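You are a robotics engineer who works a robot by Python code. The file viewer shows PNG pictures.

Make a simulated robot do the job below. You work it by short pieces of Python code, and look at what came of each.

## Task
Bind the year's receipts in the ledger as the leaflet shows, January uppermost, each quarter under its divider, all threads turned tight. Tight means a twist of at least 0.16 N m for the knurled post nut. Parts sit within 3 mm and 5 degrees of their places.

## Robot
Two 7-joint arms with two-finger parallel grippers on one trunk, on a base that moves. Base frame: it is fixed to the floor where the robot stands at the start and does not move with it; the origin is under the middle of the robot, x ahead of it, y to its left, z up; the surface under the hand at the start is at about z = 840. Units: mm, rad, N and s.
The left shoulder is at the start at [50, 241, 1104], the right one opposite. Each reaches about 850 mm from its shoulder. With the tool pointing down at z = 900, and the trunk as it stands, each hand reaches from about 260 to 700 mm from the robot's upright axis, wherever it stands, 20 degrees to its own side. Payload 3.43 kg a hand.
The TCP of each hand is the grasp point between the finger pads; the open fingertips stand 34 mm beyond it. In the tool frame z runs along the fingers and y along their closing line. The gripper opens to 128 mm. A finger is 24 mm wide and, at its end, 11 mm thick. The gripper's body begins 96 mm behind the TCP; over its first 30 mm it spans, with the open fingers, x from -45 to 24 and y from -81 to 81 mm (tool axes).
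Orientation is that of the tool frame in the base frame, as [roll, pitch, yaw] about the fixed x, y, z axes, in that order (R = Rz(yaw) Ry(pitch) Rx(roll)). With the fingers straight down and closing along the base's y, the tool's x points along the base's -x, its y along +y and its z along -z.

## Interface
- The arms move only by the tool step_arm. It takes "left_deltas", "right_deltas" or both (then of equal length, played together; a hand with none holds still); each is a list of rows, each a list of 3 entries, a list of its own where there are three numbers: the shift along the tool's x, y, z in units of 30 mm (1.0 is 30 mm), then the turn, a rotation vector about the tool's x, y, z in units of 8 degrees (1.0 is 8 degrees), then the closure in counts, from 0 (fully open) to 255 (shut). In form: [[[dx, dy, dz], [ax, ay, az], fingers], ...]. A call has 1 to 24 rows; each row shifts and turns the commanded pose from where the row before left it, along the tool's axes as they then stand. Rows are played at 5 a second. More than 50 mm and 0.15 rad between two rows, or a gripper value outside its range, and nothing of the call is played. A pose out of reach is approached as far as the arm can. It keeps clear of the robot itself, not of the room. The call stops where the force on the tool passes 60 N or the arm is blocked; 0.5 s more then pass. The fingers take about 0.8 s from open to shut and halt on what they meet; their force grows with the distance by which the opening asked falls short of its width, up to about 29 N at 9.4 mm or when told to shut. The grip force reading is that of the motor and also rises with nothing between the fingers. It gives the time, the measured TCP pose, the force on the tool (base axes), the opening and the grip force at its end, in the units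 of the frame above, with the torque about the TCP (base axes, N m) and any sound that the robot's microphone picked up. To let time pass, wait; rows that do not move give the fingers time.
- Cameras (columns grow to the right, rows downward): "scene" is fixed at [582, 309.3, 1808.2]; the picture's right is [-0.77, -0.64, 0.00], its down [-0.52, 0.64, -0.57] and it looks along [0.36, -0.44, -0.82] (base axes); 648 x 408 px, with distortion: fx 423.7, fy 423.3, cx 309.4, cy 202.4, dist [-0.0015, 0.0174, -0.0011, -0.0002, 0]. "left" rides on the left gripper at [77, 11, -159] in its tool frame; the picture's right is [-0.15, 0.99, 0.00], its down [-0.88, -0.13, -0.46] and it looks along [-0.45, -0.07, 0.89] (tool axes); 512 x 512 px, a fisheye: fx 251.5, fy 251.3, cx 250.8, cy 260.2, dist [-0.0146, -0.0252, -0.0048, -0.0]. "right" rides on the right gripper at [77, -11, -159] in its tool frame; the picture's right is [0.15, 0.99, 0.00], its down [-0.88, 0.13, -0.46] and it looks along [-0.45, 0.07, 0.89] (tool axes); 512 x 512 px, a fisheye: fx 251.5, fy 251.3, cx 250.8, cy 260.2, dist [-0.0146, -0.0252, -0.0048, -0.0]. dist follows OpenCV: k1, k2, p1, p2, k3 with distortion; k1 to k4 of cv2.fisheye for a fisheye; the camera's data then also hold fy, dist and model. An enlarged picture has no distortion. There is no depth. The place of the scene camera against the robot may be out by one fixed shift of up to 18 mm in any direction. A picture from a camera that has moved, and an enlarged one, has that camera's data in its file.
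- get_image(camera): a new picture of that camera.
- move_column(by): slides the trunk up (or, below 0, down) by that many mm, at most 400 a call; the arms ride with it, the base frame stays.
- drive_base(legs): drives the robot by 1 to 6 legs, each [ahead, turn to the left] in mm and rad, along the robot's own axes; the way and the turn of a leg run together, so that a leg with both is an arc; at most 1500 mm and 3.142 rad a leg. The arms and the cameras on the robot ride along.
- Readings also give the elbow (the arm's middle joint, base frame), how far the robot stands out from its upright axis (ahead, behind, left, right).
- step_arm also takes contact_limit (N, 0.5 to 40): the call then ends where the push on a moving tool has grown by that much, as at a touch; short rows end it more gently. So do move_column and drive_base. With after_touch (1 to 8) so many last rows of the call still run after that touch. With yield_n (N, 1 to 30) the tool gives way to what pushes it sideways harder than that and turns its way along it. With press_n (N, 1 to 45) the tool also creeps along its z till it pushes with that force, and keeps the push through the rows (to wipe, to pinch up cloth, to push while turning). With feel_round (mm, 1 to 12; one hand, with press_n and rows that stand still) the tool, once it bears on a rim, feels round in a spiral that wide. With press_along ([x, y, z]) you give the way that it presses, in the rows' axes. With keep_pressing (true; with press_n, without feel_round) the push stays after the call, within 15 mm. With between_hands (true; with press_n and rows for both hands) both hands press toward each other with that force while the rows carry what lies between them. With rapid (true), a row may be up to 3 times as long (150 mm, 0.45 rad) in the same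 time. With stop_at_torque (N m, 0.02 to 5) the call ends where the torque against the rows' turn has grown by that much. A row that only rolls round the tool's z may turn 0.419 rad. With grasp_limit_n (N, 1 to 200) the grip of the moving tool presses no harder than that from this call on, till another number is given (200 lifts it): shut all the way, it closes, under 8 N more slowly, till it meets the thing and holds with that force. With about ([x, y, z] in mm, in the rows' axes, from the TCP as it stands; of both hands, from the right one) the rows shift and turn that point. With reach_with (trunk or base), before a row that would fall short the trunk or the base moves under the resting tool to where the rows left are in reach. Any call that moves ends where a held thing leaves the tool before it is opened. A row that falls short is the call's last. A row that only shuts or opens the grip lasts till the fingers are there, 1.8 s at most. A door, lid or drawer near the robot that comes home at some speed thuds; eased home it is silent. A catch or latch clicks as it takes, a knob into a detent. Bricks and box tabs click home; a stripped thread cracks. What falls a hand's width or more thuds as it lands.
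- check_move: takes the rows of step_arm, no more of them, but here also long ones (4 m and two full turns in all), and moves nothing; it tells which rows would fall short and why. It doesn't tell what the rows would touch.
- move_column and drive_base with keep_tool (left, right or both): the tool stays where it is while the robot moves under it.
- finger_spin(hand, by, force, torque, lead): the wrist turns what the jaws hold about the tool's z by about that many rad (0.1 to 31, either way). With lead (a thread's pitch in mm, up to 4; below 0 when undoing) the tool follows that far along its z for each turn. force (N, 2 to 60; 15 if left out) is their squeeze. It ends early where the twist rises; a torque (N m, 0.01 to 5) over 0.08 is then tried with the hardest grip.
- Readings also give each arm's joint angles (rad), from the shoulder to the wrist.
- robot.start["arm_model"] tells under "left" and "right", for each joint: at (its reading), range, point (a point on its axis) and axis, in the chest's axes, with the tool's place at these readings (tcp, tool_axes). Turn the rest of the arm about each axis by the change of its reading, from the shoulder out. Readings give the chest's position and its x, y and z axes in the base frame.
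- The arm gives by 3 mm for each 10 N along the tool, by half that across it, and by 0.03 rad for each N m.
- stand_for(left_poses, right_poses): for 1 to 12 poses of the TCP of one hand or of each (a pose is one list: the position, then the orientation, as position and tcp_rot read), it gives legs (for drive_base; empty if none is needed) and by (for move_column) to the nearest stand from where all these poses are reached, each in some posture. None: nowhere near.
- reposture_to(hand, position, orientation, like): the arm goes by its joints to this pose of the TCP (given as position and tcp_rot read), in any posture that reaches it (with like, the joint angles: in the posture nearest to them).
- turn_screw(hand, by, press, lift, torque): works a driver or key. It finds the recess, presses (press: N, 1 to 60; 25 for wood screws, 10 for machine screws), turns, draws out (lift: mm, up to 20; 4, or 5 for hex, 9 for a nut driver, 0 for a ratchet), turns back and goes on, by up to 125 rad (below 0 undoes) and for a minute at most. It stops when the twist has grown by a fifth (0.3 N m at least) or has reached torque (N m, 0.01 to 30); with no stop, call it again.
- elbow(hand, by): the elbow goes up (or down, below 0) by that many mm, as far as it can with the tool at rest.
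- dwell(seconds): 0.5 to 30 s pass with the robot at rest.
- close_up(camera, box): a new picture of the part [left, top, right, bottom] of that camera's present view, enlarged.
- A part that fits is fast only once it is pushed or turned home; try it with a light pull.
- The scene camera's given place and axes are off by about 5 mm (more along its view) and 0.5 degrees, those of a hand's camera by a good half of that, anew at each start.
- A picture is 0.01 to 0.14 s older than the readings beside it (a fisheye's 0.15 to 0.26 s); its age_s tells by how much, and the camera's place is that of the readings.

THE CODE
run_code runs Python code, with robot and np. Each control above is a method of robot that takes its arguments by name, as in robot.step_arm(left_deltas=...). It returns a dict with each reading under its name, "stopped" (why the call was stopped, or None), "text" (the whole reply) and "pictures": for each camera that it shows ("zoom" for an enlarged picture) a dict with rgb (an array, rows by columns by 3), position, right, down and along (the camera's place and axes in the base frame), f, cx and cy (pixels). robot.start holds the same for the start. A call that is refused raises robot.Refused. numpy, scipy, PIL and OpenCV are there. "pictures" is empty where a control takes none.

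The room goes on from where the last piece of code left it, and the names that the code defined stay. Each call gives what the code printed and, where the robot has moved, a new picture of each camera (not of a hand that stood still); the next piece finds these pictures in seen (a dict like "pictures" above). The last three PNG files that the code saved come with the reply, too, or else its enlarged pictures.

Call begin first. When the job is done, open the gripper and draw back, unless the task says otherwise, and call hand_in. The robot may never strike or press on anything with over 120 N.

Request:
begin()

```text
The code runs in /workdir/runs/start0.
t: 0.0
left_position: [284.5, 109.3, 1172.9]
left_tcp_rot: [3.141, -0.001, -3.141]
left_wrist_force: [0.4, 0.6, -0.2]
left_moment: [0.0, -0.02, 0.01]
left_width: 128.1
left_gripper_force: 0.0
left_joint angles: [2.175, 0.508, -1.189, 1.817, -0.817, 2.011, -1.548]
left_elbow: [277.1, 377.3, 1268.6]
right_position: [330.5, -172.9, 1156.2]
right_tcp_rot: [-3.141, -0.001, 3.14]
right_wrist_force: [-0.8, -0.3, 1.0]
right_moment: [0.01, -0.03, -0.01]
right_width: 127.9
right_gripper_force: 0.1
right_joint angles: [2.197, 0.703, -1.349, 1.812, -0.897, 2.011, -1.82]
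right_elbow: [250.0, -425.0, 1250.6]
trunk travel left (down, up): [-275.0, 126.0]
robot x, y, heading: [0.0, -2.0, -0.0]
stands out: [375.0, 280.0, 441.0, 492.0]
chest position: [0.2, -0.1, 1104.0]
chest axes: [[1.0, 0.0, 0.0], [0.0, 1.0, 0.0], [0.0, 0.0, 1.0]]
at 0 s; pictures: scene, right, left
```

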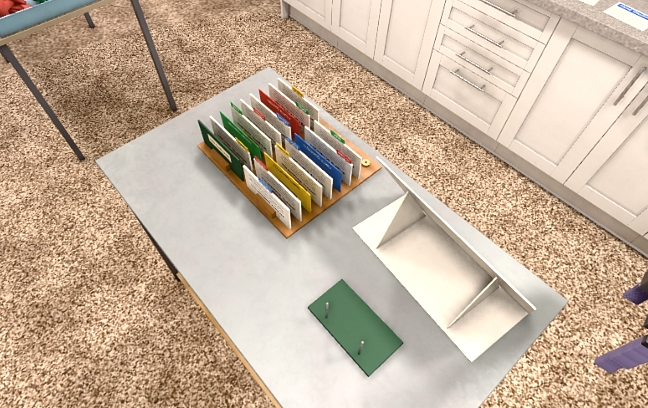

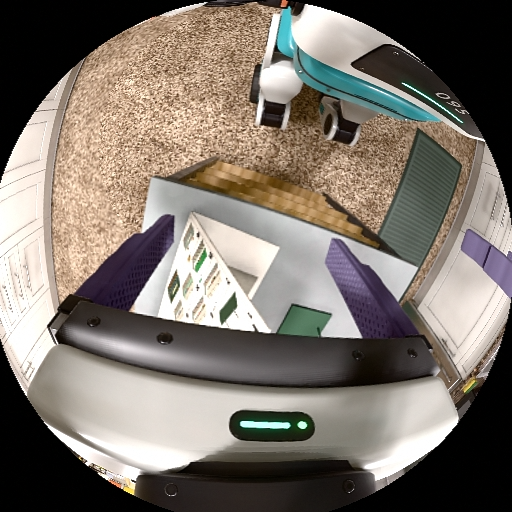

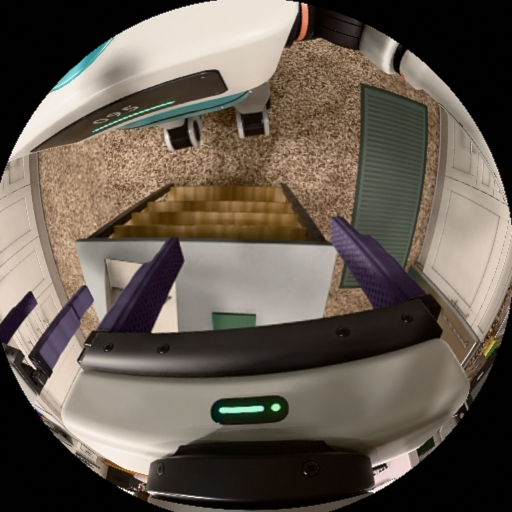

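```python
import json
print({k:(v if k!='pictures' else list(v)) for k,v in robot.start.items()})
for c,p in robot.start['pictures'].items():
    print(c,{k:v for k,v in p.items() if k!='rgb'})
from PIL import Image
def save(p,name):
    Image.fromarray(np.asarray(p['rgb']).astype(np.uint8)).save(name)
r=robot.close_up(camera='scene',box=[190,70,390,245]); save(r['pictures']['zoom'],'a.png'); print(r['text'])
r=robot.close_up(camera='scene',box=[295,265,415,385]); save(r['pictures']['zoom'],'b.png')
r=robot.close_up(camera='right',box=[150,190,290,340]); save(r['pictures']['zoom'],'c.png')
```

```text
{'stopped': None, 'text': 't: 0.0\nleft_position: [284.5, 109.3, 1172.9]\nleft_tcp_rot: [3.141, -0.001, -3.141]\nleft_wrist_force: [0.4, 0.6, -0.2]\nleft_moment: [0.0, -0.02, 0.01]\nleft_width: 128.1\nleft_gripper_force: 0.0\nleft_joint angles: [2.175, 0.508, -1.189, 1.817, -0.817, 2.011, -1.548]\nleft_elbow: [277.1, 377.3, 1268.6]\nright_position: [330.5, -172.9, 1156.2]\nright_tcp_rot: [-3.141, -0.001, 3.14]\nright_wrist_force: [-0.8, -0.3, 1.0]\nright_moment: [0.01, -0.03, -0.01]\nright_width: 127.9\nright_gripper_force: 0.1\nright_joint angles: [2.197, 0.703, -1.349, 1.812, -0.897, 2.011, -1.82]\nright_elbow: [250.0, -425.0, 1250.6]\ntrunk travel left (down, up): [-275.0, 126.0]\nrobot x, y, heading: [0.0, -2.0, -0.0]\nstands out: [375.0, 280.0, 441.0, 492.0]\nchest position: [0.2, -0.1, 1104.0]\nchest axes: [[1.0, 0.0, 0.0], [0.0, 1.0, 0.0], [0.0, 0.0, 1.0]]', 't': 0.0, 'left_position': [284.5, 109.3, 1172.9], 'left_tcp_rot': [3.141, -0.001, -3.141], 'left_wrist_force': [0.4, 0.6, -0.2], 'left_moment': [0.0, -0.02, 0.01], 'left_width': 128.1, 'left_gripper_force': 0.0, 'left_joint angles': [2.175, 0.508, -1.189, 1.817, -0.817, 2.011, -1.548], 'left_elbow': [277.1, 377.3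, 1268.6], 'right_position': [330.5, -172.9, 1156.2], 'right_tcp_rot': [-3.141, -0.001, 3.14], 'right_wrist_force': [-0.8, -0.3, 1.0], 'right_moment': [0.01, -0.03, -0.01], 'right_width': 127.9, 'right_gripper_force': 0.1, 'right_joint angles': [2.197, 0.703, -1.349, 1.812, -0.897, 2.011, -1.82], 'right_elbow': [250.0, -425.0, 1250.6], 'trunk travel left (down, up)': [-275.0, 126.0], 'robot x, y, heading': [0.0, -2.0, -0.0], 'stands out': [375.0, 280.0, 441.0, 492.0], 'chest position': [0.2, -0.1, 1104.0], 'chest axes': [[1.0, 0.0, 0.0], [0.0, 1.0, 0.0], [0.0, 0.0, 1.0]], 'pictures': ['scene', 'right', 'left'], 'arm_model': {'left': {'at': [2.17485, 0.50789, -1.18822, 1.81671, -0.81769, 2.00992, -1.54758], 'range': [[-1.15192, 2.96706], [-0.40143, 2.56563], [-2.56563, 2.56563], [0.03491, 2.51327], [-2.86234, 2.86234], [-2.00713, 2.00713], [-3.00197, 3.00197]], 'point': [[50.0, 176.7, 0.0], [50.0, 241.1, 0.0], [116.9, 286.4, 46.2], [276.1, 375.7, 165.1], [288.9, 294.3, 218.4], [284.6, 109.8, 305.2], [284.6, 109.8, 250.2]], 'axis': [[0.0, -1.0, 0.0], [-0.568, 0.0, 0.823], [-0.7191, -0.4863, -0.4963], [0.6764, -0.3262, -0.6604], [0.0206, 0.9046, -0.4257], [0.9997, -0.023, -0.0003], [0.0003, 0.0006, 1.0]], 'slides': [False, False, False, False, False, False, False], 'tcp': [284.6, 109.7, 69.2], 'tool_axes': [[-1.0, -0.0002, 0.0003], [-0.0002, 1.0, -0.0006], [-0.0003, -0.0006, -1.0]]}, 'right': {'at': [2.19754, 0.70372, -1.34914, 1.812, -0.8964, 2.00992, -1.82108], 'range': [[-1.15192, 2.96706], [-0.40143, 2.56563], [-2.56563, 2.56563], [0.03491, 2.51327], [-2.86234, 2.86234], [-2.00713, 2.00713], [-3.00197, 3.00197]], 'point': [[50.0, -176.8, 0.0], [50.0, -241.2, 0.0], [107.4, -301.3, 41.6], [249.1, -426.9, 149.6], [284.4, -351.7, 201.8], [330.0, -172.8, 288.6], [330.0, -172.8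, 233.6]], 'axis': [[0.0, -1.0, 0.0], [0.5865, 0.0, -0.8099], [0.6175, -0.6471, 0.4472], [-0.6874, -0.1676, 0.7067], [0.2238, 0.8768, 0.4256], [-0.9689, 0.2474, -0.0001], [0.0002, 0.0004, -1.0]], 'slides': [False, False, False, False, False, False, False], 'tcp': [330.1, -172.8, 52.6], 'tool_axes': [[-1.0, -0.0003, -0.0002], [-0.0003, 1.0, 0.0004], [0.0002, 0.0004, -1.0]]}}}
scene {'position': array([ 582. ,  309.3, 1808.2]), 'right': array([-0.7714, -0.6363,  0.    ]), 'down': array([-0.524 ,  0.6353, -0.5673]), 'along': array([ 0.361 , -0.4376, -0.8235]), 'f': 423.7, 'cx': 309.4, 'cy': 202.4, 'fy': 423.3, 'dist': array([-0.0015,  0.0174, -0.0011, -0.0002,  0.    ]), 'model': 'radial', 'age_s': 0.08}
right {'position': array([ 253.3, -183.7, 1314.3]), 'right': array([-1.463e-01,  9.893e-01, -6.000e-04]), 'down': array([0.8804, 0.1304, 0.4561]), 'along': array([ 0.4512,  0.0663, -0.89  ]), 'f': 251.5, 'cx': 250.8, 'cy': 260.2, 'fy': 251.3, 'dist': array([-0.0146, -0.0252, -0.0048, -0.    ]), 'model': 'fisheye', 'age_s': 0.202}
left {'position': array([ 208.9,  122.1, 1332.4]), 'right': array([ 0.1473,  0.9891, -0.0013]), 'down': array([ 0.8809, -0.1305,  0.455 ]), 'along': array([ 0.4498, -0.0682, -0.8905]), 'f': 251.5, 'cx': 250.8, 'cy': 260.2, 'fy': 251.3, 'dist': array([-0.0146, -0.0252, -0.0048, -0.    ]), 'model': 'fisheye', 'age_s': 0.163}
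2.35 times; it has an f, cx and cy of its own
at 0 s; pictures: a.png, b.png, c.png
```

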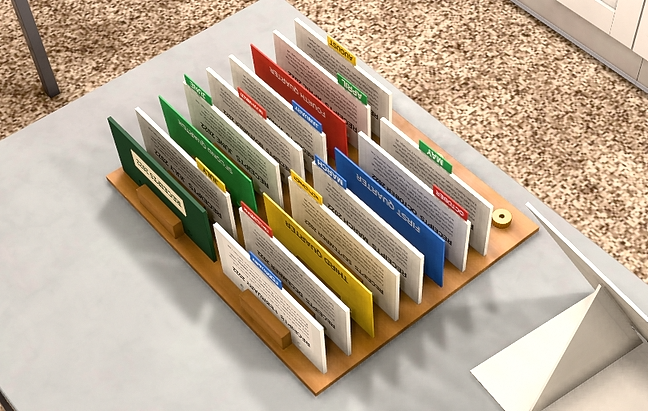

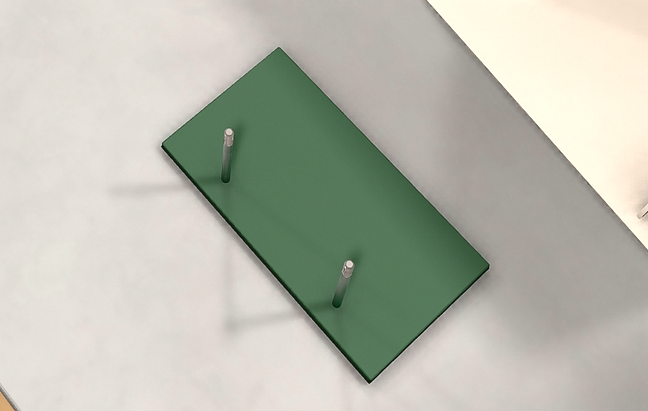

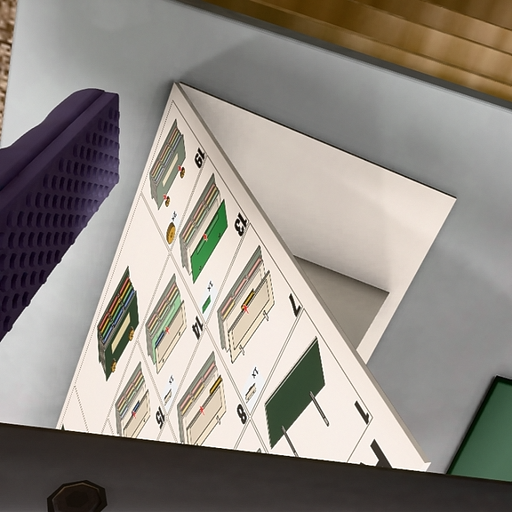

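```python
import cv2
from scipy.spatial.transform import Rotation as Rot
np.set_printoptions(precision=2,suppress=True,linewidth=160)
def ray(p,u,v):
    f=p['f'];fy=p.get('fy',f)
    K=np.array([[f,0,p['cx']],[0,fy,p['cy']],[0,0,1.]])
    m=p.get('model',None)
    pt=np.array([[[u,v]]],float)
    if m=='fisheye':
        x=(u-p['cx'])/f;y=(v-p['cy'])/fy
        rd=np.hypot(x,y); th=rd; k=p['dist']
        for i in range(30):
            g=th*(1+k[0]*th**2+k[1]*th**4+k[2]*th**6+k[3]*th**8)-rd
            dg=1+3*k[0]*th**2+5*k[1]*th**4+7*k[2]*th**6+9*k[3]*th**8
            th-=g/dg
        s=np.sin(th)/max(rd,1e-9)
        c=np.array([x*s,y*s,np.cos(th)])
    elif m=='radial' and p.get('dist') is not None:
        q=cv2.undistortPoints(pt,K,np.array(p['dist'],float))[0,0]; c=np.array([q[0],q[1],1])
    else:
        c=np.array([(u-p['cx'])/f,(v-p['cy'])/fy,1])
    d=c[0]*np.array(p['right'])+c[1]*np.array(p['down'])+c[2]*np.array(p['along'])
    return np.array(p['position'],float),d/np.linalg.norm(d)
def onz(p,u,v,z):
    o,d=ray(p,u,v); return o+d*(z-o[2])/d[2]
def onplane(p,u,v,p0,n):
    o,d=ray(p,u,v); n=np.array(n,float); return o+d*((np.array(p0)-o)@n)/(d@n)
def proj(p,X):
    X=np.atleast_2d(np.array(X,float))-np.array(p['position'])
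    c=np.stack([X@np.array(p['right']),X@np.array(p['down']),X@np.array(p['along'])],1)
    f=p['f'];fy=p.get('fy',f);m=p.get('model',None)
    if m=='fisheye':
        r=np.hypot(c[:,0],c[:,1]);th=np.arctan2(r,c[:,2]);k=p['dist']
        rd=th*(1+k[0]*th**2+k[1]*th**4+k[2]*th**6+k[3]*th**8)
        x=c[:,0]/np.maximum(r,1e-9)*rd;y=c[:,1]/np.maximum(r,1e-9)*rd
    else:
        x=c[:,0]/c[:,2];y=c[:,1]/c[:,2]
        if m=='radial' and p.get('dist') is not None:
            k=p['dist'];r2=x*x+y*y;s=1+k[0]*r2+k[1]*r2**2+k[4]*r2**3
            x,y=x*s+2*k[2]*x*y+k[3]*(r2+2*x*x),y*s+k[2]*(r2+2*y*y)+2*k[3]*x*y
    return np.stack([x*f+p['cx'],y*fy+p['cy']],1)
def tri(obs):
    A=np.zeros((3,3));b=np.zeros(3);R=[]
    for p,u,v in obs:
        o,d=ray(p,u,v);M=np.eye(3)-np.outer(d,d);A+=M;b+=M@o;R.append((o,d))
    X=np.linalg.solve(A,b)
    return X,[round(float(np.linalg.norm(np.cross(X-o,d))),2) for o,d in R]
S=robot.start['pictures']['scene']
for n,(u,v) in dict(t1=(96,161),t2=(272,68),t3=(567,301),t4=(227,407),rackA=(197,147),rackB=(288,238),rackC=(382,167),b1=(307,307),b2=(342,279),b3=(403,343),b4=(368,375),p1=(326,318),p2=(359,355),st1=(353,229),st2=(472,360),st3=(530,313),nut=(366,162)).items():
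    print(n,onz(S,u,v,840))
print(r['pictures']['zoom'].keys(), {k:v for k,v in r['pictures']['zoom'].items() if k!='rgb'})
```

```text
t1 [1590.27   83.18  840.  ]
t2 [1477.41 -567.71  840.  ]
t3 [ 349.65 -375.38  840.  ]
t4 [809.11 303.49 840.  ]
rackA [1401.23 -145.42  840.  ]
rackB [977.5  -81.89 840.  ]
rackC [ 922.11 -438.88  840.  ]
b1 [818.85  31.15 840.  ]
b2 [798.09 -79.08 840.  ]
b3 [597.51 -41.78 840.  ]
b4 [618.99  64.89 840.  ]
p1 [767.52  23.47 840.  ]
p2 [658.74  42.95 840.  ]
st1 [ 862.22 -212.63  840.  ]
st2 [ 460.07 -107.11  840.  ]
st3 [ 405.26 -291.04  840.  ]
nut [ 969.53 -424.61  840.  ]
dict_keys(['position', 'right', 'down', 'along', 'f', 'cx', 'cy', 'age_s', 'rgb']) {'position': array([ 253.3, -183.7, 1314.3]), 'right': array([-0.15,  0.99, -0.  ]), 'down': array([0.88, 0.13, 0.46]), 'along': array([ 0.45,  0.07, -0.89]), 'f': 779.9, 'cx': 365.1, 'cy': 238.3, 'age_s': 0.202}
at 0 s; pictures: none, as the robot has not moved
```

```python
L0=robot.start['pictures']['left'];R0=robot.start['pictures']['right']
for n,(u,v) in dict(tl=(278,407),tl2=(180,275),tn=(480,407)).items(): print(n,onz(S,u,v,840))
for n,(u,v) in dict(cab1=(283,18),cab2=(420,105),cab3=(648,255),leg1=(80,158),leg2=(174,110),leg3=(92,27)).items(): print(n,onz(S,u,v,0))
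print('left cam table corners',onz(L0,78,240,840),onz(L0,333,245,840),onz(L0,213,313,845),onz(L0,255,315,845))
print('right cam table corners',onz(R0,151,178,840),onz(R0,418,264,840),onz(R0,292,305,845),onz(R0,331,314,845))
print(tri([(L0,78,240),(R0,151,178),(S,567,301)]))
print(tri([(L0,213,313),(R0,292,305),(S,403,343)]))
print(tri([(L0,255,315),(R0,331,314),(S,368,375)]))
print('floor', [onz(L0,u,v,0) for u,v in [(45,240),(40,160),(440,200),(430,100),(362,85),(427,100),(342,287),(170,185),(283,183)]])
print('floor', [onz(R0,u,v,0) for u,v in [(52,200),(60,290),(80,70)]])
def big(p,name,s=2):
    im=Image.fromarray(np.asarray(p['rgb']).astype(np.uint8)); im.resize((im.width*s,im.height*s),Image.LANCZOS).save(name)
big(S,'a.png');big(L0,'b.png');big(R0,'c.png')
```

```text
tl [727.18 236.02 840.  ]
tl2 [1114.68  168.22  840.  ]
tn [403.26 -31.65 840.  ]
cab1 [ 2578.29 -1804.41     0.  ]
cab2 [ 1312.89 -1646.45    -0.  ]
cab3 [  -59.51 -1438.93    -0.  ]
leg1 [2551.94  -69.24    0.  ]
leg2 [2446.14 -654.16    0.  ]
leg3 [3561.15 -838.82    0.  ]
left cam table corners [ 335.27 -344.61  840.  ] [446.89 270.13 840.  ] [588.2  -30.76 845.  ] [608.69  72.51 845.  ]
right cam table corners [ 341.81 -370.4   840.  ] [441.75 277.29 840.  ] [594.62 -35.13 845.  ] [611.56  71.91 845.  ]
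(array([ 345.34, -385.05,  808.98]), [8.04, 3.29, 10.16])
(array([595.82, -35.94, 841.18]), [4.86, 2.15, 5.34])
(array([615.26,  70.35, 841.51]), [3.29, 3.53, 6.12])
floor [array([  476.4 , -1522.63,     0.  ]), array([ -121.64, -1333.63,     0.  ]), array([ 617.02, 1352.95,    0.  ]), array([ -79.35, 1310.42,    0.  ]), array([-95.08, 781.02,   0.  ]), array([ -72.78, 1279.29,    0.  ]), array([1168.77,  590.13,    0.  ]), array([ 357.74, -350.56,    0.  ]), array([450.35, 257.55,   0.  ])]
floor [array([  658.81, -1509.9 ,     0.  ]), array([ 1425.1 , -1606.19,     0.  ]), array([ -258.41, -1350.28,     0.  ])]
at 0 s; pictures: a.png, b.png, c.png
```

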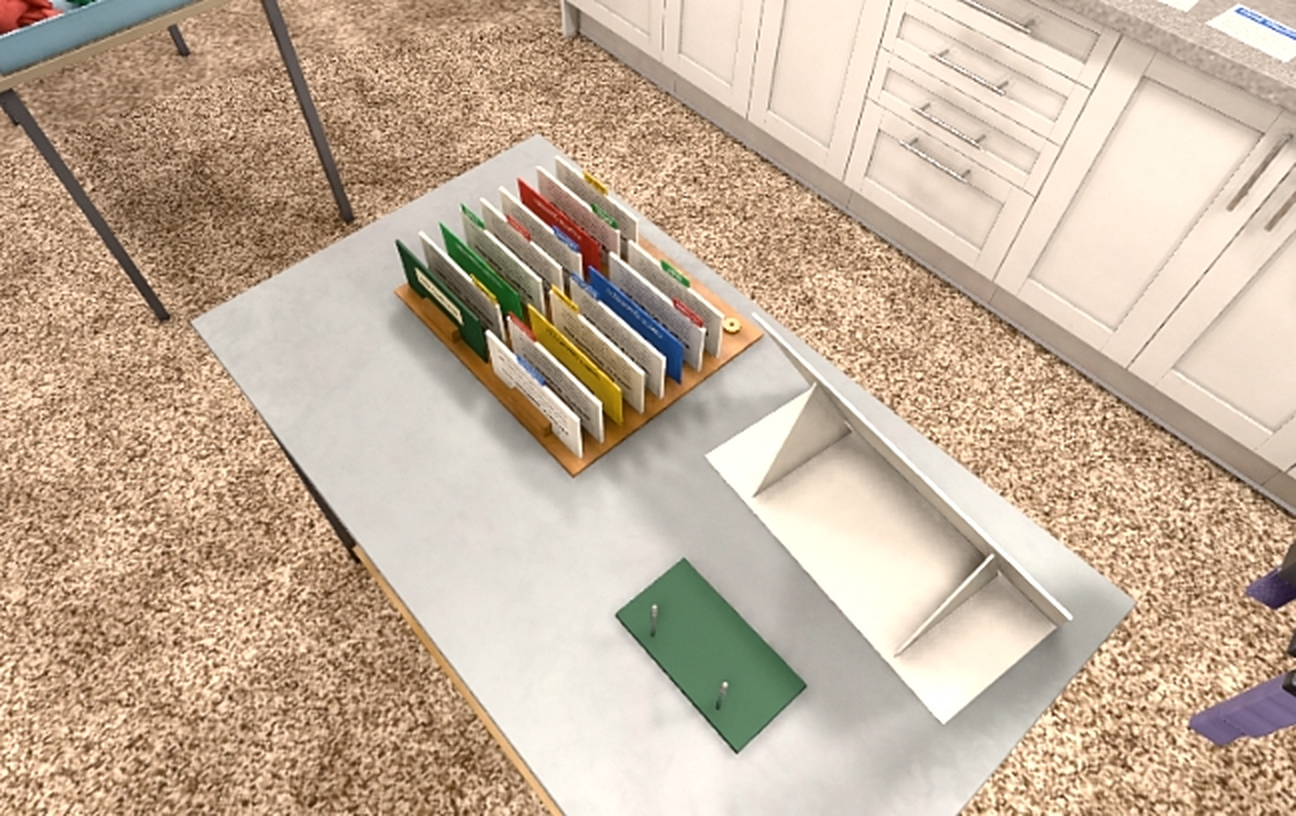

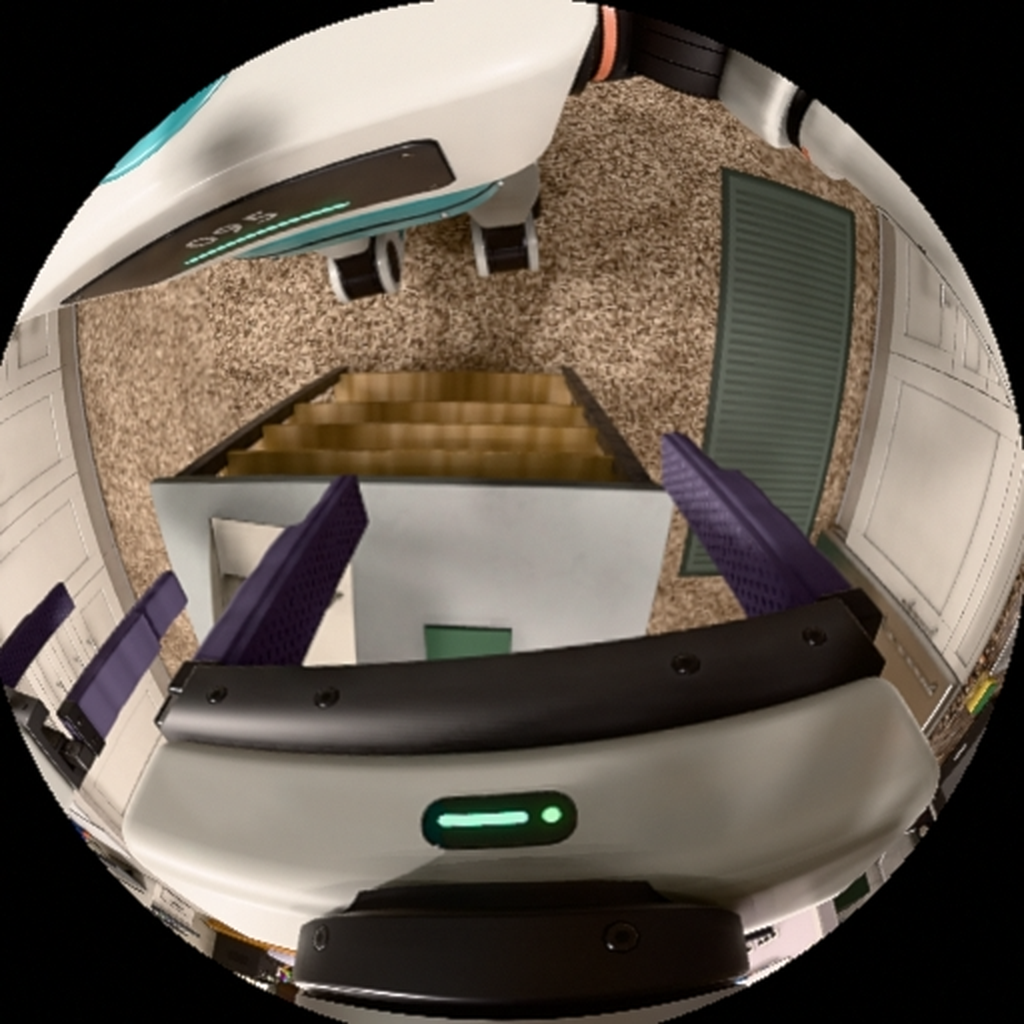

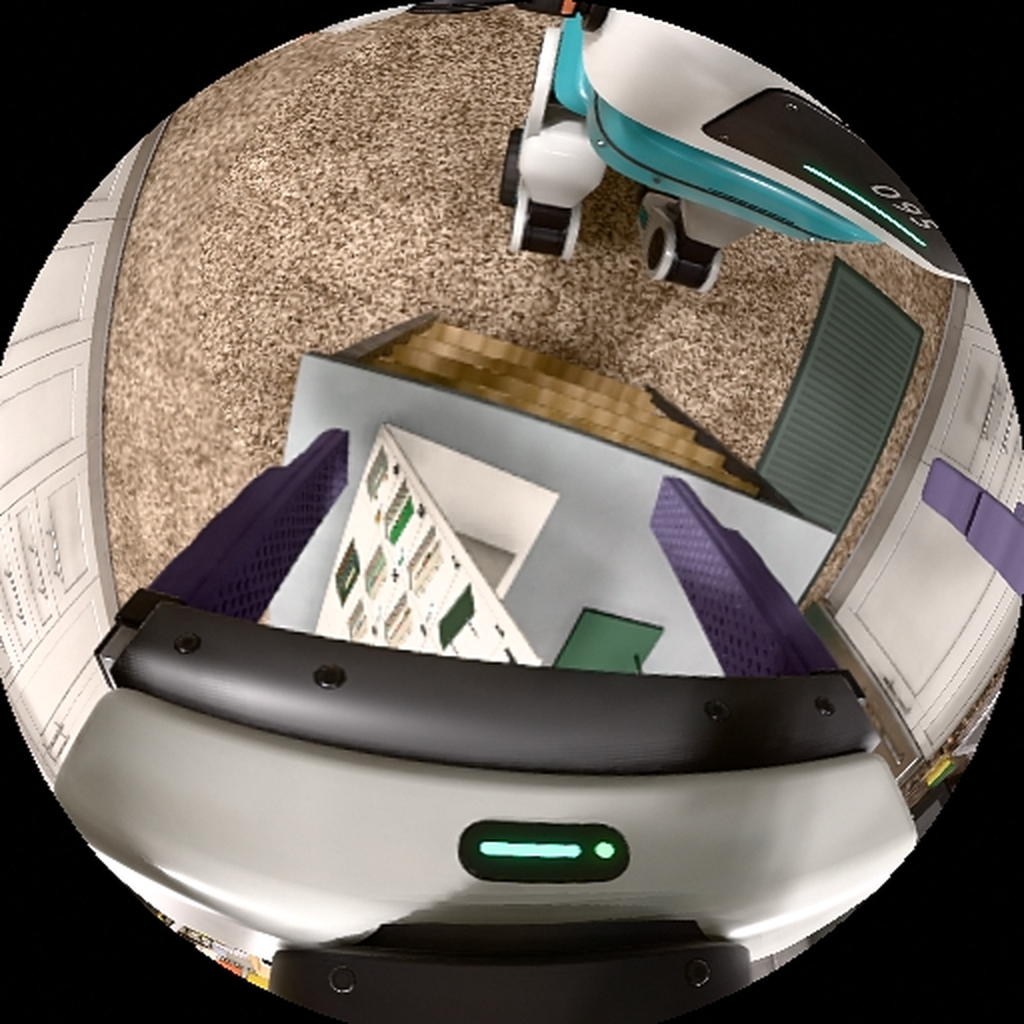

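```python
import time
cur=dict(robot.start)
GR={'left':0,'right':0}
def upd(r):
    for k,v in r.items():
        if k not in('pictures',): cur[k]=v
    return r
def pose(h):
    return np.array(cur[h+'_position'],float),Rot.from_euler('xyz',cur[h+'_tcp_rot']).as_matrix()
def unit(v):
    v=np.array(v,float);return v/np.linalg.norm(v)
def frame(z,x=None,y=None):
    z=unit(z)
    if x is not None:
        x=np.array(x,float);x=unit(x-z*(x@z));y=np.cross(z,x)
    else:
        y=np.array(y,float);y=unit(y-z*(y@z));x=np.cross(y,z)
    return np.stack([x,y,z],1)
def nrows(p0,R0,p1,R1,sm=40,sr=0.13):
    a=np.linalg.norm(Rot.from_matrix(R0.T@R1).as_rotvec())
    return max(1,int(np.ceil(np.linalg.norm(p1-p0)/sm)),int(np.ceil(a/sr)))
def mkrows(p0,R0,p1,R1,g,n):
    rv=Rot.from_matrix(R0.T@R1).as_rotvec();rows=[];R=R0.copy()
    dR=Rot.from_rotvec(rv/n).as_matrix()
    for i in range(n):
        d=R.T@(p1-p0)/n
        rows.append([(d/30).tolist(),(rv/n/np.radians(8)).tolist(),float(g)]);R=R@dR
    return rows
def brief(h):
    print(h,'p',np.array(cur[h+'_position']),'rot',cur[h+'_tcp_rot'],'F',cur[h+'_wrist_force'],'w',cur[h+'_width'],'gf',cur[h+'_gripper_force'],'el',cur[h+'_elbow'],'stop',cur['stopped'])
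def goto(h,p=None,R=None,g=None,sm=40,sr=0.13,quiet=False,**kw):
    p0,R0=pose(h)
    p=p0 if p is None else np.array(p,float);R=R0 if R is None else R
    if g is not None: GR[h]=g
    rows=mkrows(p0,R0,p,R,GR[h],nrows(p0,R0,p,R,sm,sr))
    k=int(np.ceil(len(rows)/24));m=int(np.ceil(len(rows)/k))
    for i in range(0,len(rows),m):
        r=upd(robot.step_arm(**{h+'_deltas':rows[i:i+m]},**kw))
        if r['stopped']: break
    p1,R1=pose(h)
    e=np.linalg.norm(p1-p);ea=np.degrees(np.linalg.norm(Rot.from_matrix(R1.T@R).as_rotvec()))
    if not quiet or r['stopped'] or e>3: 
        brief(h);print('   err %.1f mm %.1f deg'%(e,ea))
    return r
def chk(h,p,R):
    p0,R0=pose(h);p=np.array(p,float)
    n=min(24,nrows(p0,R0,p,R))
    r=robot.check_move(**{h+'_deltas':mkrows(p0,R0,p,R,GR[h],n)});print(r['text']);return r
print('casters',onz(L0,183,150,30),onz(L0,252,138,30),onz(R0,272,128,30),onz(R0,345,145,30),onz(R0,252,85,100))
Rl=frame([0.45,0.55,-0.7],x=[0,-1,0])
r=chk('right',[470,-470,1200],Rl)
Rl2=frame([0.45,0.55,-0.7],x=[-1,0,0])
r=chk('right',[470,-470,1200],Rl2)
print(r.keys())
```

```text
casters [ 183.59 -229.53   30.  ] [188.38 129.41  30.  ] [165.47 -91.84  30.  ] [167.76 297.16  30.  ] [ -33.38 -221.05  100.  ]
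right hand would fall short: row 7, 8, 9, 10, 11, 12, 13, 14, 15 (row 7: joint 6, 7 at its end (1 is at the shoulder); short by 7.0 mm and 0.035 rad; another posture of the arm reaches the last pose; with reach_with the robot looks for a place from which the rows are in reach)
every row is in reach
dict_keys(['stopped', 'text', 'every row is in reach', 'pictures'])
at 0 s; pictures: scene
```

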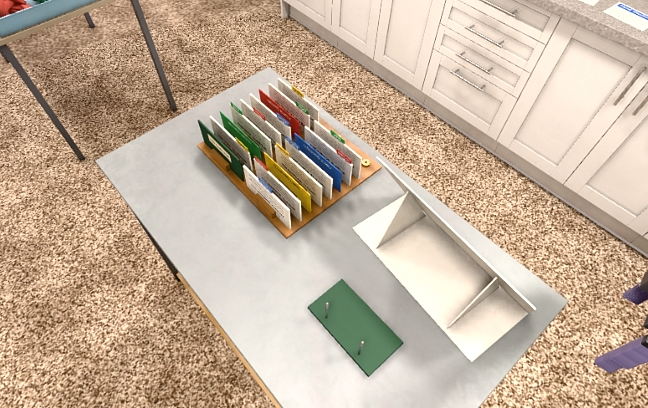

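```python
print(tri([(R0,268,329),(S,535,309)]), tri([(R0,194,212),(S,530,314)]))
r=upd(robot.move_column(by=110)); brief('right'); print(cur['chest position'],cur['trunk travel left (down, up)'])
r=goto('right',[400,-480,1250],frame([0.45,0.55,-0.7],x=[-1,0,0]))
```

```text
(array([ 447.84, -137.67, 1102.33]), [3.1, 3.1]) (array([ 403.69, -277.29,  851.27]), [4.83, 4.83])
right p [ 330.8 -173.  1266.3] rot [-3.141, -0.001, 3.14] F [0.6, -0.1, -0.1] w 127.9 gf 0.0 el [249.0, -424.1, 1360.9] stop None
[-0.0, -0.7, 1211.9] [-385.0, 16.0]
right p [ 399.6 -479.3 1249.7] rot [2.418, 0.363, 2.839] F [-0.1, 0.3, -0.2] w 127.9 gf 0.0 el [64.5, -550.2, 1227.1] stop None
   err 0.9 mm 0.1 deg
at 4 s; pictures: scene, right, left
```

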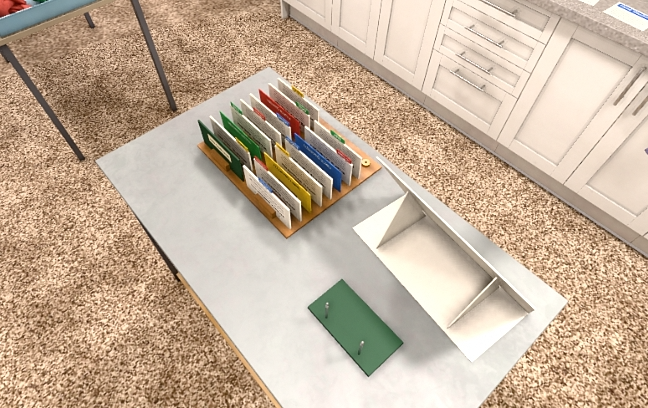

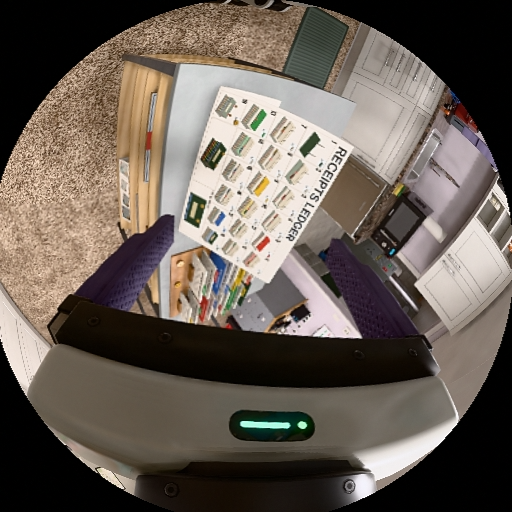

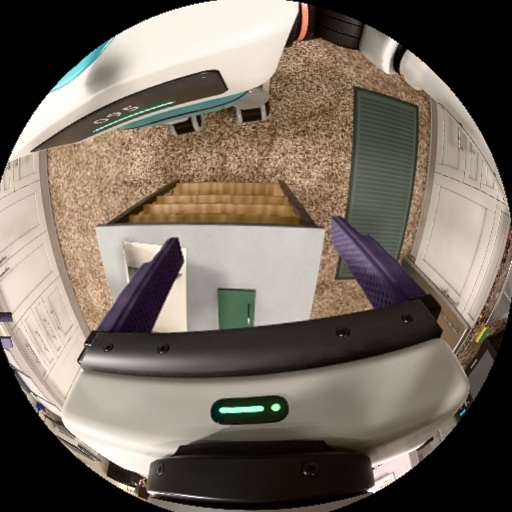

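```python
Rl=frame([0.4,0.6,-0.68],x=[-1,0.2,0])
r=chk('right',[580,-410,1110],Rl)
if 'every row' in r['text']:
    r=goto('right',[580,-410,1110],Rl)
```

```text
every row is in reach
right p [ 582.  -412.1 1109.8] rot [2.349, 0.202, 2.745] F [0.4, -0.3, -0.6] w 127.9 gf 0.0 el [191.4, -518.2, 1239.4] stop None
   err 2.9 mm 0.2 deg
at 6 s; pictures: scene, right
```

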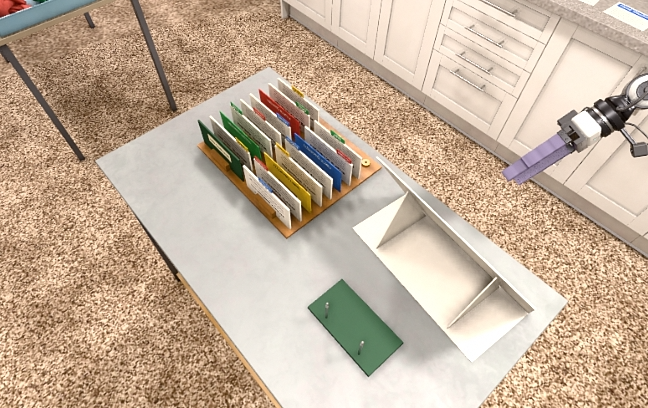

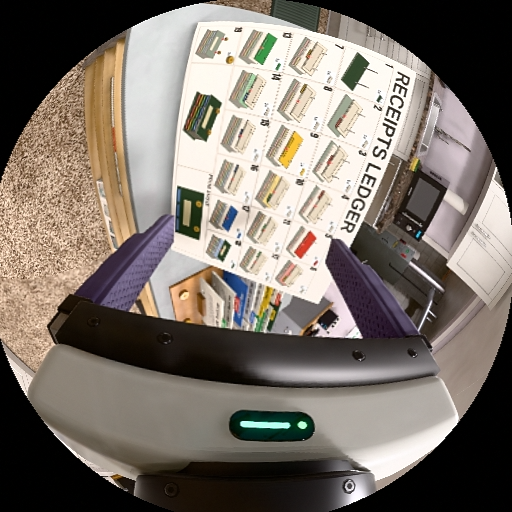

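```python
P=seen['right']
A,e1=tri([(P,197,22),(R0,193,212)]);print(A,e1)
B,e2=tri([(P,416,50),(R0,268,329)]);print(B,e2)
C,e3=tri([(P,321,303),(S,378,157)]);print(C,e3)
def zoom(cam,box): return robot.close_up(camera=cam,box=[int(b) for b in box])['pictures']['zoom']
def mosaic(cam,P,O,ex,ey,W,H,s,tile=90):
    # rectify plane O+ex*a+ey*b, s px per mm, from zoomed tiles
    a,b=np.meshgrid(np.arange(int(W*s))/s,np.arange(int(H*s))/s)
    X=O+a[...,None]*ex+b[...,None]*ey
    uv=proj(P,X.reshape(-1,3)).reshape(a.shape+(2,))
    out=np.zeros(a.shape+(3,),np.uint8)
    hh,ww=P['rgb'].shape[:2]
    st=int(tile*0.72)
    u0,v0=max(0,uv[...,0].min()),max(0,uv[...,1].min());u1,v1=min(ww,uv[...,0].max()),min(hh,uv[...,1].max())
    out=cv2.remap(np.asarray(P['rgb']).astype(np.uint8),uv[...,0].astype(np.float32),uv[...,1].astype(np.float32),cv2.INTER_CUBIC)
    for u in np.arange(u0,u1,st):
        for v in np.arange(v0,v1,st):
            m=(uv[...,0]>=u)&(uv[...,0]<u+st)&(uv[...,1]>=v)&(uv[...,1]<v+st)
            if not m.any(): continue
            l=int(np.clip(u+st/2-tile/2,0,ww-tile));t=int(np.clip(v+st/2-tile/2,0,hh-tile))
            try: Z=zoom(cam,[l,t,l+tile,t+tile])
            except Exception as e: continue
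            q=proj(Z,X.reshape(-1,3)).reshape(a.shape+(2,)).astype(np.float32)
            im=np.asarray(Z['rgb']).astype(np.uint8)
            ok=m&(q[...,0]>=0)&(q[...,0]<=im.shape[1]-1)&(q[...,1]>=0)&(q[...,1]<=im.shape[0]-1)
            out[ok]=cv2.remap(im,q[...,0],q[...,1],cv2.INTER_LINEAR)[ok]
    return out
ex=unit(C-B);ey=A-B;ey=unit(ey-ex*(ey@ex))
t=time.time()
M=mosaic('right',P,B-10*ex-5*ey,ex,ey,np.linalg.norm(C-B)+20,np.linalg.norm(A-B)+15,4.5)
print(M.shape,time.time()-t)
Image.fromarray(M).save('a.png')
```

```text
[ 399.65 -278.6   843.78] [3.53, 3.53]
[ 410.23 -145.69 1119.82] [14.61, 14.61]
[ 847.7  -244.69 1112.02] [1.49, 1.49]
(1446, 2108, 3) 56.99209547042847
at 6 s; pictures: none, as the robot has not moved
```

View /workdir/runs/start0/a.png

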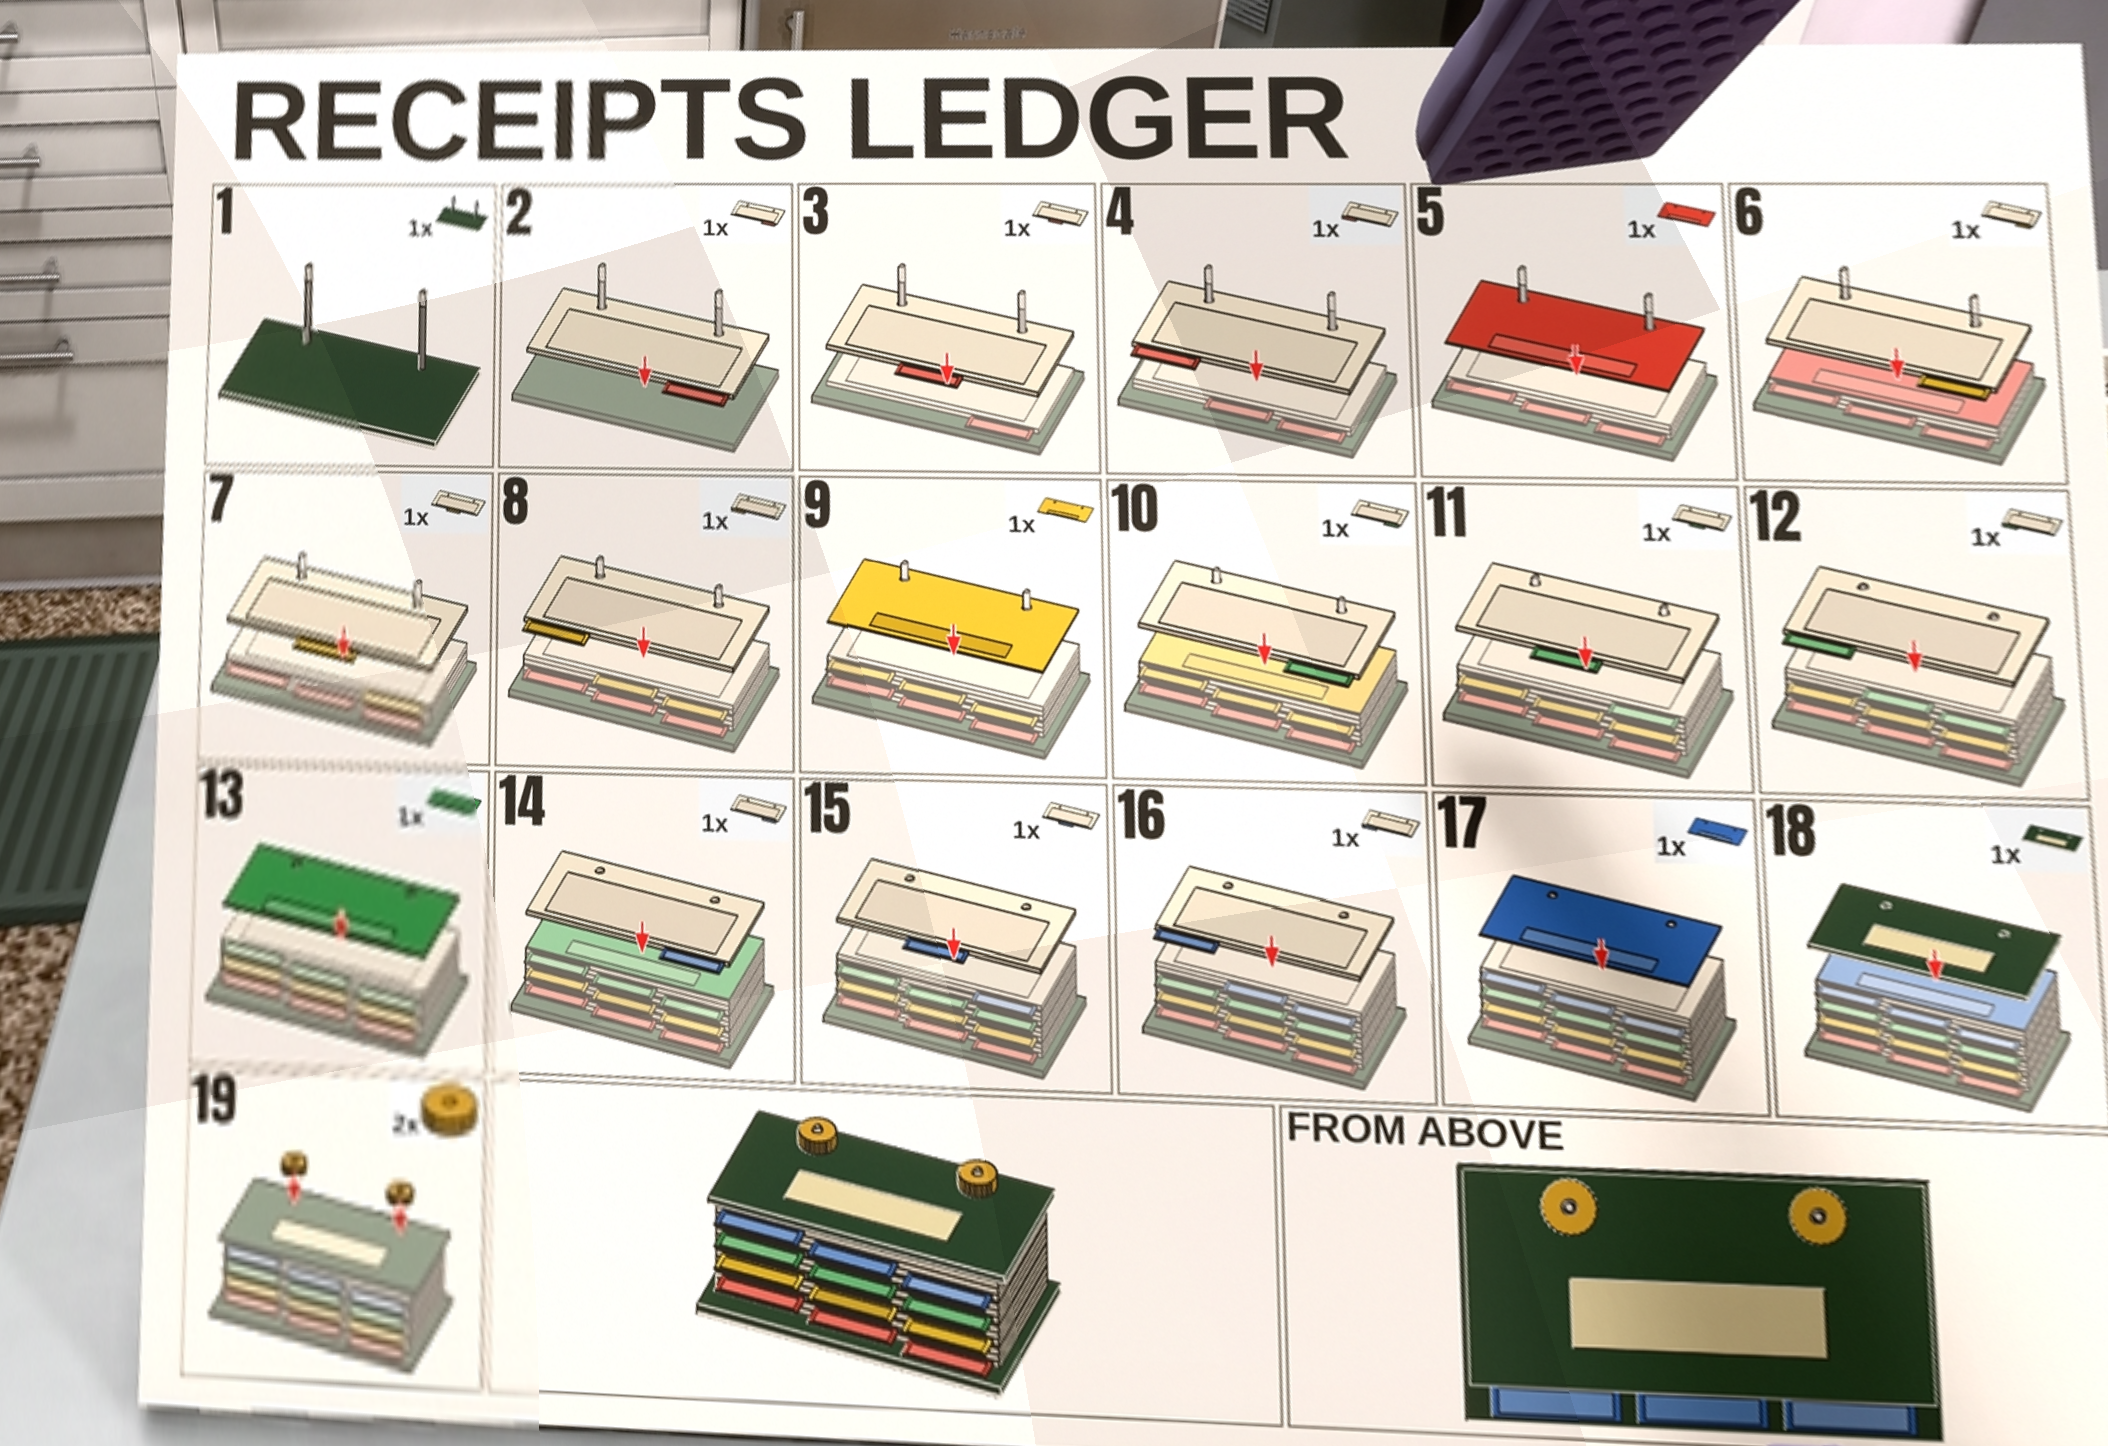

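```python
r=goto('right',[400,-520,1200],frame([0.2,0.3,-0.9],x=[-1,0,0]))
Rr=frame([-0.2,0.45,-0.9],x=[-1,0,0])
r=chk('right',[250,-560,950],Rr)
if 'every row' in r['text']: r=goto('right',[250,-560,950],Rr)
Rl=frame([0.55,-0.15,-0.8],x=[-1,0,0])
r=chk('left',[640,50,1020],Rl)
if 'every row' in r['text']: r=goto('left',[640,50,1020],Rl)
print(cur['stands out'])
```

```text
right p [ 405.  -516.1 1195.5] rot [2.793, 0.201, 3.061] F [-0.6, 0.3, 0.2] w 127.9 gf 0.0 el [116.5, -544.8, 1233.3] stop None
   err 7.8 mm 1.3 deg
right hand would fall short: row 1, 2, 3, 4, 5, 6, 7, 8 (row 1: joint 6, 7 at its end (1 is at the shoulder); short by 23.0 mm and 0.035 rad; another posture of the arm reaches the last pose; with reach_with the robot looks for a place from which the rows are in reach)
every row is in reach
left p [ 640.2   51.2 1018.3] rot [-2.922, 0.579, -3.023] F [0.7, 0.2, -0.4] w 128.1 gf 0.0 el [345.0, 335.2, 1246.0] stop None
   err 2.1 mm 0.3 deg
[668.0, 280.0, 403.0, 637.0]
at 11 s; pictures: scene, right, left
```

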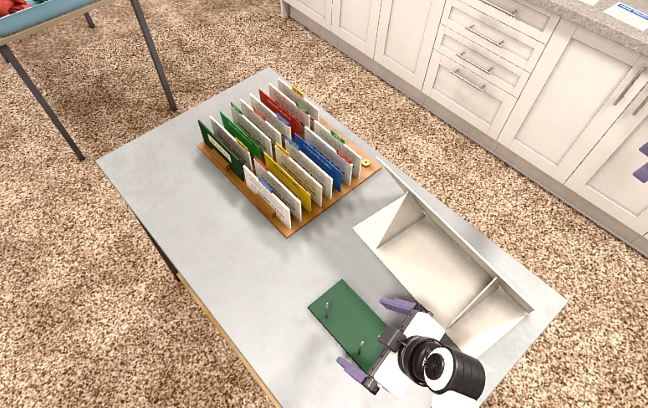

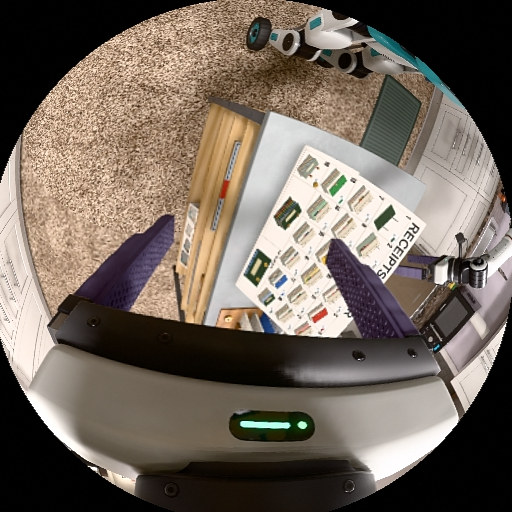

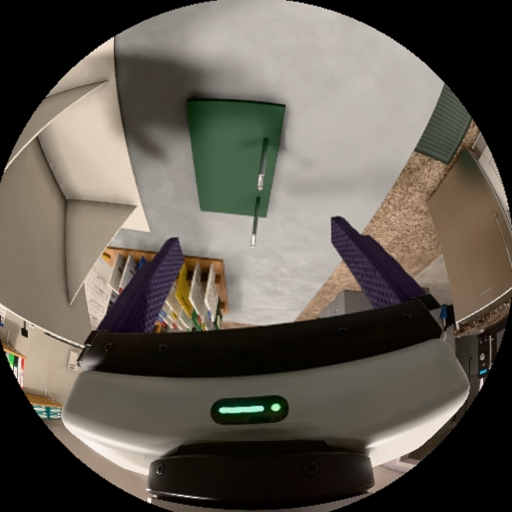

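```python
V={}
def Z(cam,box,name,key=None):
    z=zoom(cam,box);save(z,name)
    if key: V[key]=z
    return z
V['L1']=seen['left'];V['R1']=seen['right']
Z('left',[160,90,320,250],'a.png','L1z');Z('left',[215,165,300,250],'b.png','L1z2');Z('right',[235,0,415,140],'c.png','R1z')
print(cur['right_joint angles'],cur['left_joint angles'])
```

```text
[1.794, 1.396, -1.131, 1.314, -1.323, 2.002, -3.014] [1.702, 0.377, -1.756, 1.452, -1.927, 1.045, -1.869]
at 11 s; pictures: a.png, b.png, c.png
```

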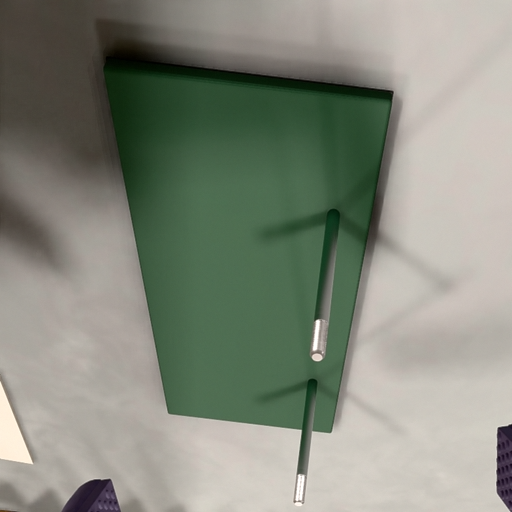

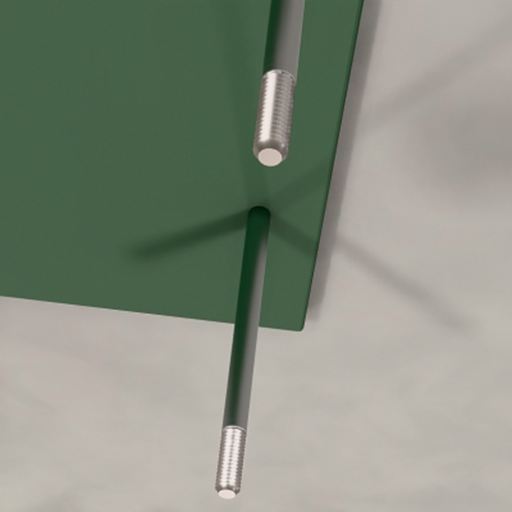

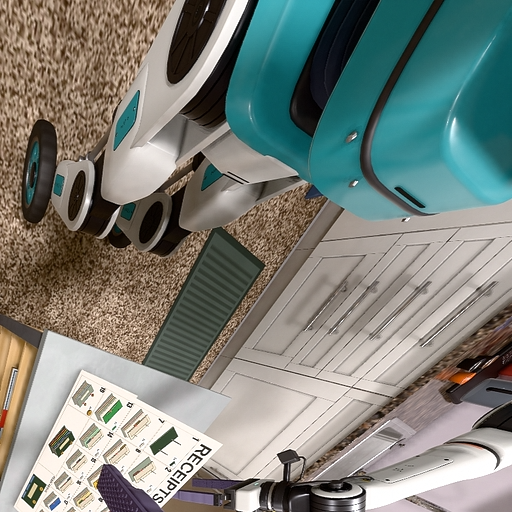

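```python
z=V['L1z']
for n,(u,v) in dict(c1=(104,67),c2=(391,99),c3=(331,432),c4=(168,413),b1=(333,215),b2=(313,384)).items(): print(n,onz(z,u,v,845))
Rl=frame([0.3,-0.6,-0.75],x=[-1,0,0])
r=chk('left',[660,170,1000],Rl)
if 'every row' in r['text']: r=goto('left',[660,170,1000],Rl)
P=robot.get_image(camera='left')['pictures']['left']
print(proj(P,[[659,43,845],[767,23,845],[659,43,930],[767,23,930]]))
def around(cam,P,pts,pad=15,mins=86):
    q=proj(P,pts);c=(q.min(0)+q.max(0))/2;s=max(mins,(q.max(0)-q.min(0)).max()+2*pad)
    hh,ww=P['rgb'].shape[:2]
    l=np.clip(c[0]-s/2,0,ww-s);t=np.clip(c[1]-s/2,0,hh-s)
    return zoom(cam,[l,t,l+s,t+s])
V['L2z']=around('left',P,[[659,43,845],[767,23,845],[659,43,930],[767,23,930]]);save(V['L2z'],'a.png')
```

```text
c1 [596.02 -32.98 845.  ]
c2 [615.29  75.95 845.  ]
c3 [819.24  38.85 845.  ]
c4 [798.97 -71.21 845.  ]
b1 [661.39  50.64 845.  ]
b2 [771.91  30.97 845.  ]
every row is in reach
left p [662.7 169.  999.5] rot [-2.437, 0.24, -2.942] F [-0.4, -0.4, 0.3] w 128.1 gf 0.0 el [307.8, 413.0, 1174.7] stop None
   err 2.9 mm 0.6 deg
[[242.79 153.55]
 [243.53 213.69]
 [198.07 181.04]
 [208.22 244.74]]
at 12 s; pictures: scene, left, a.png
```

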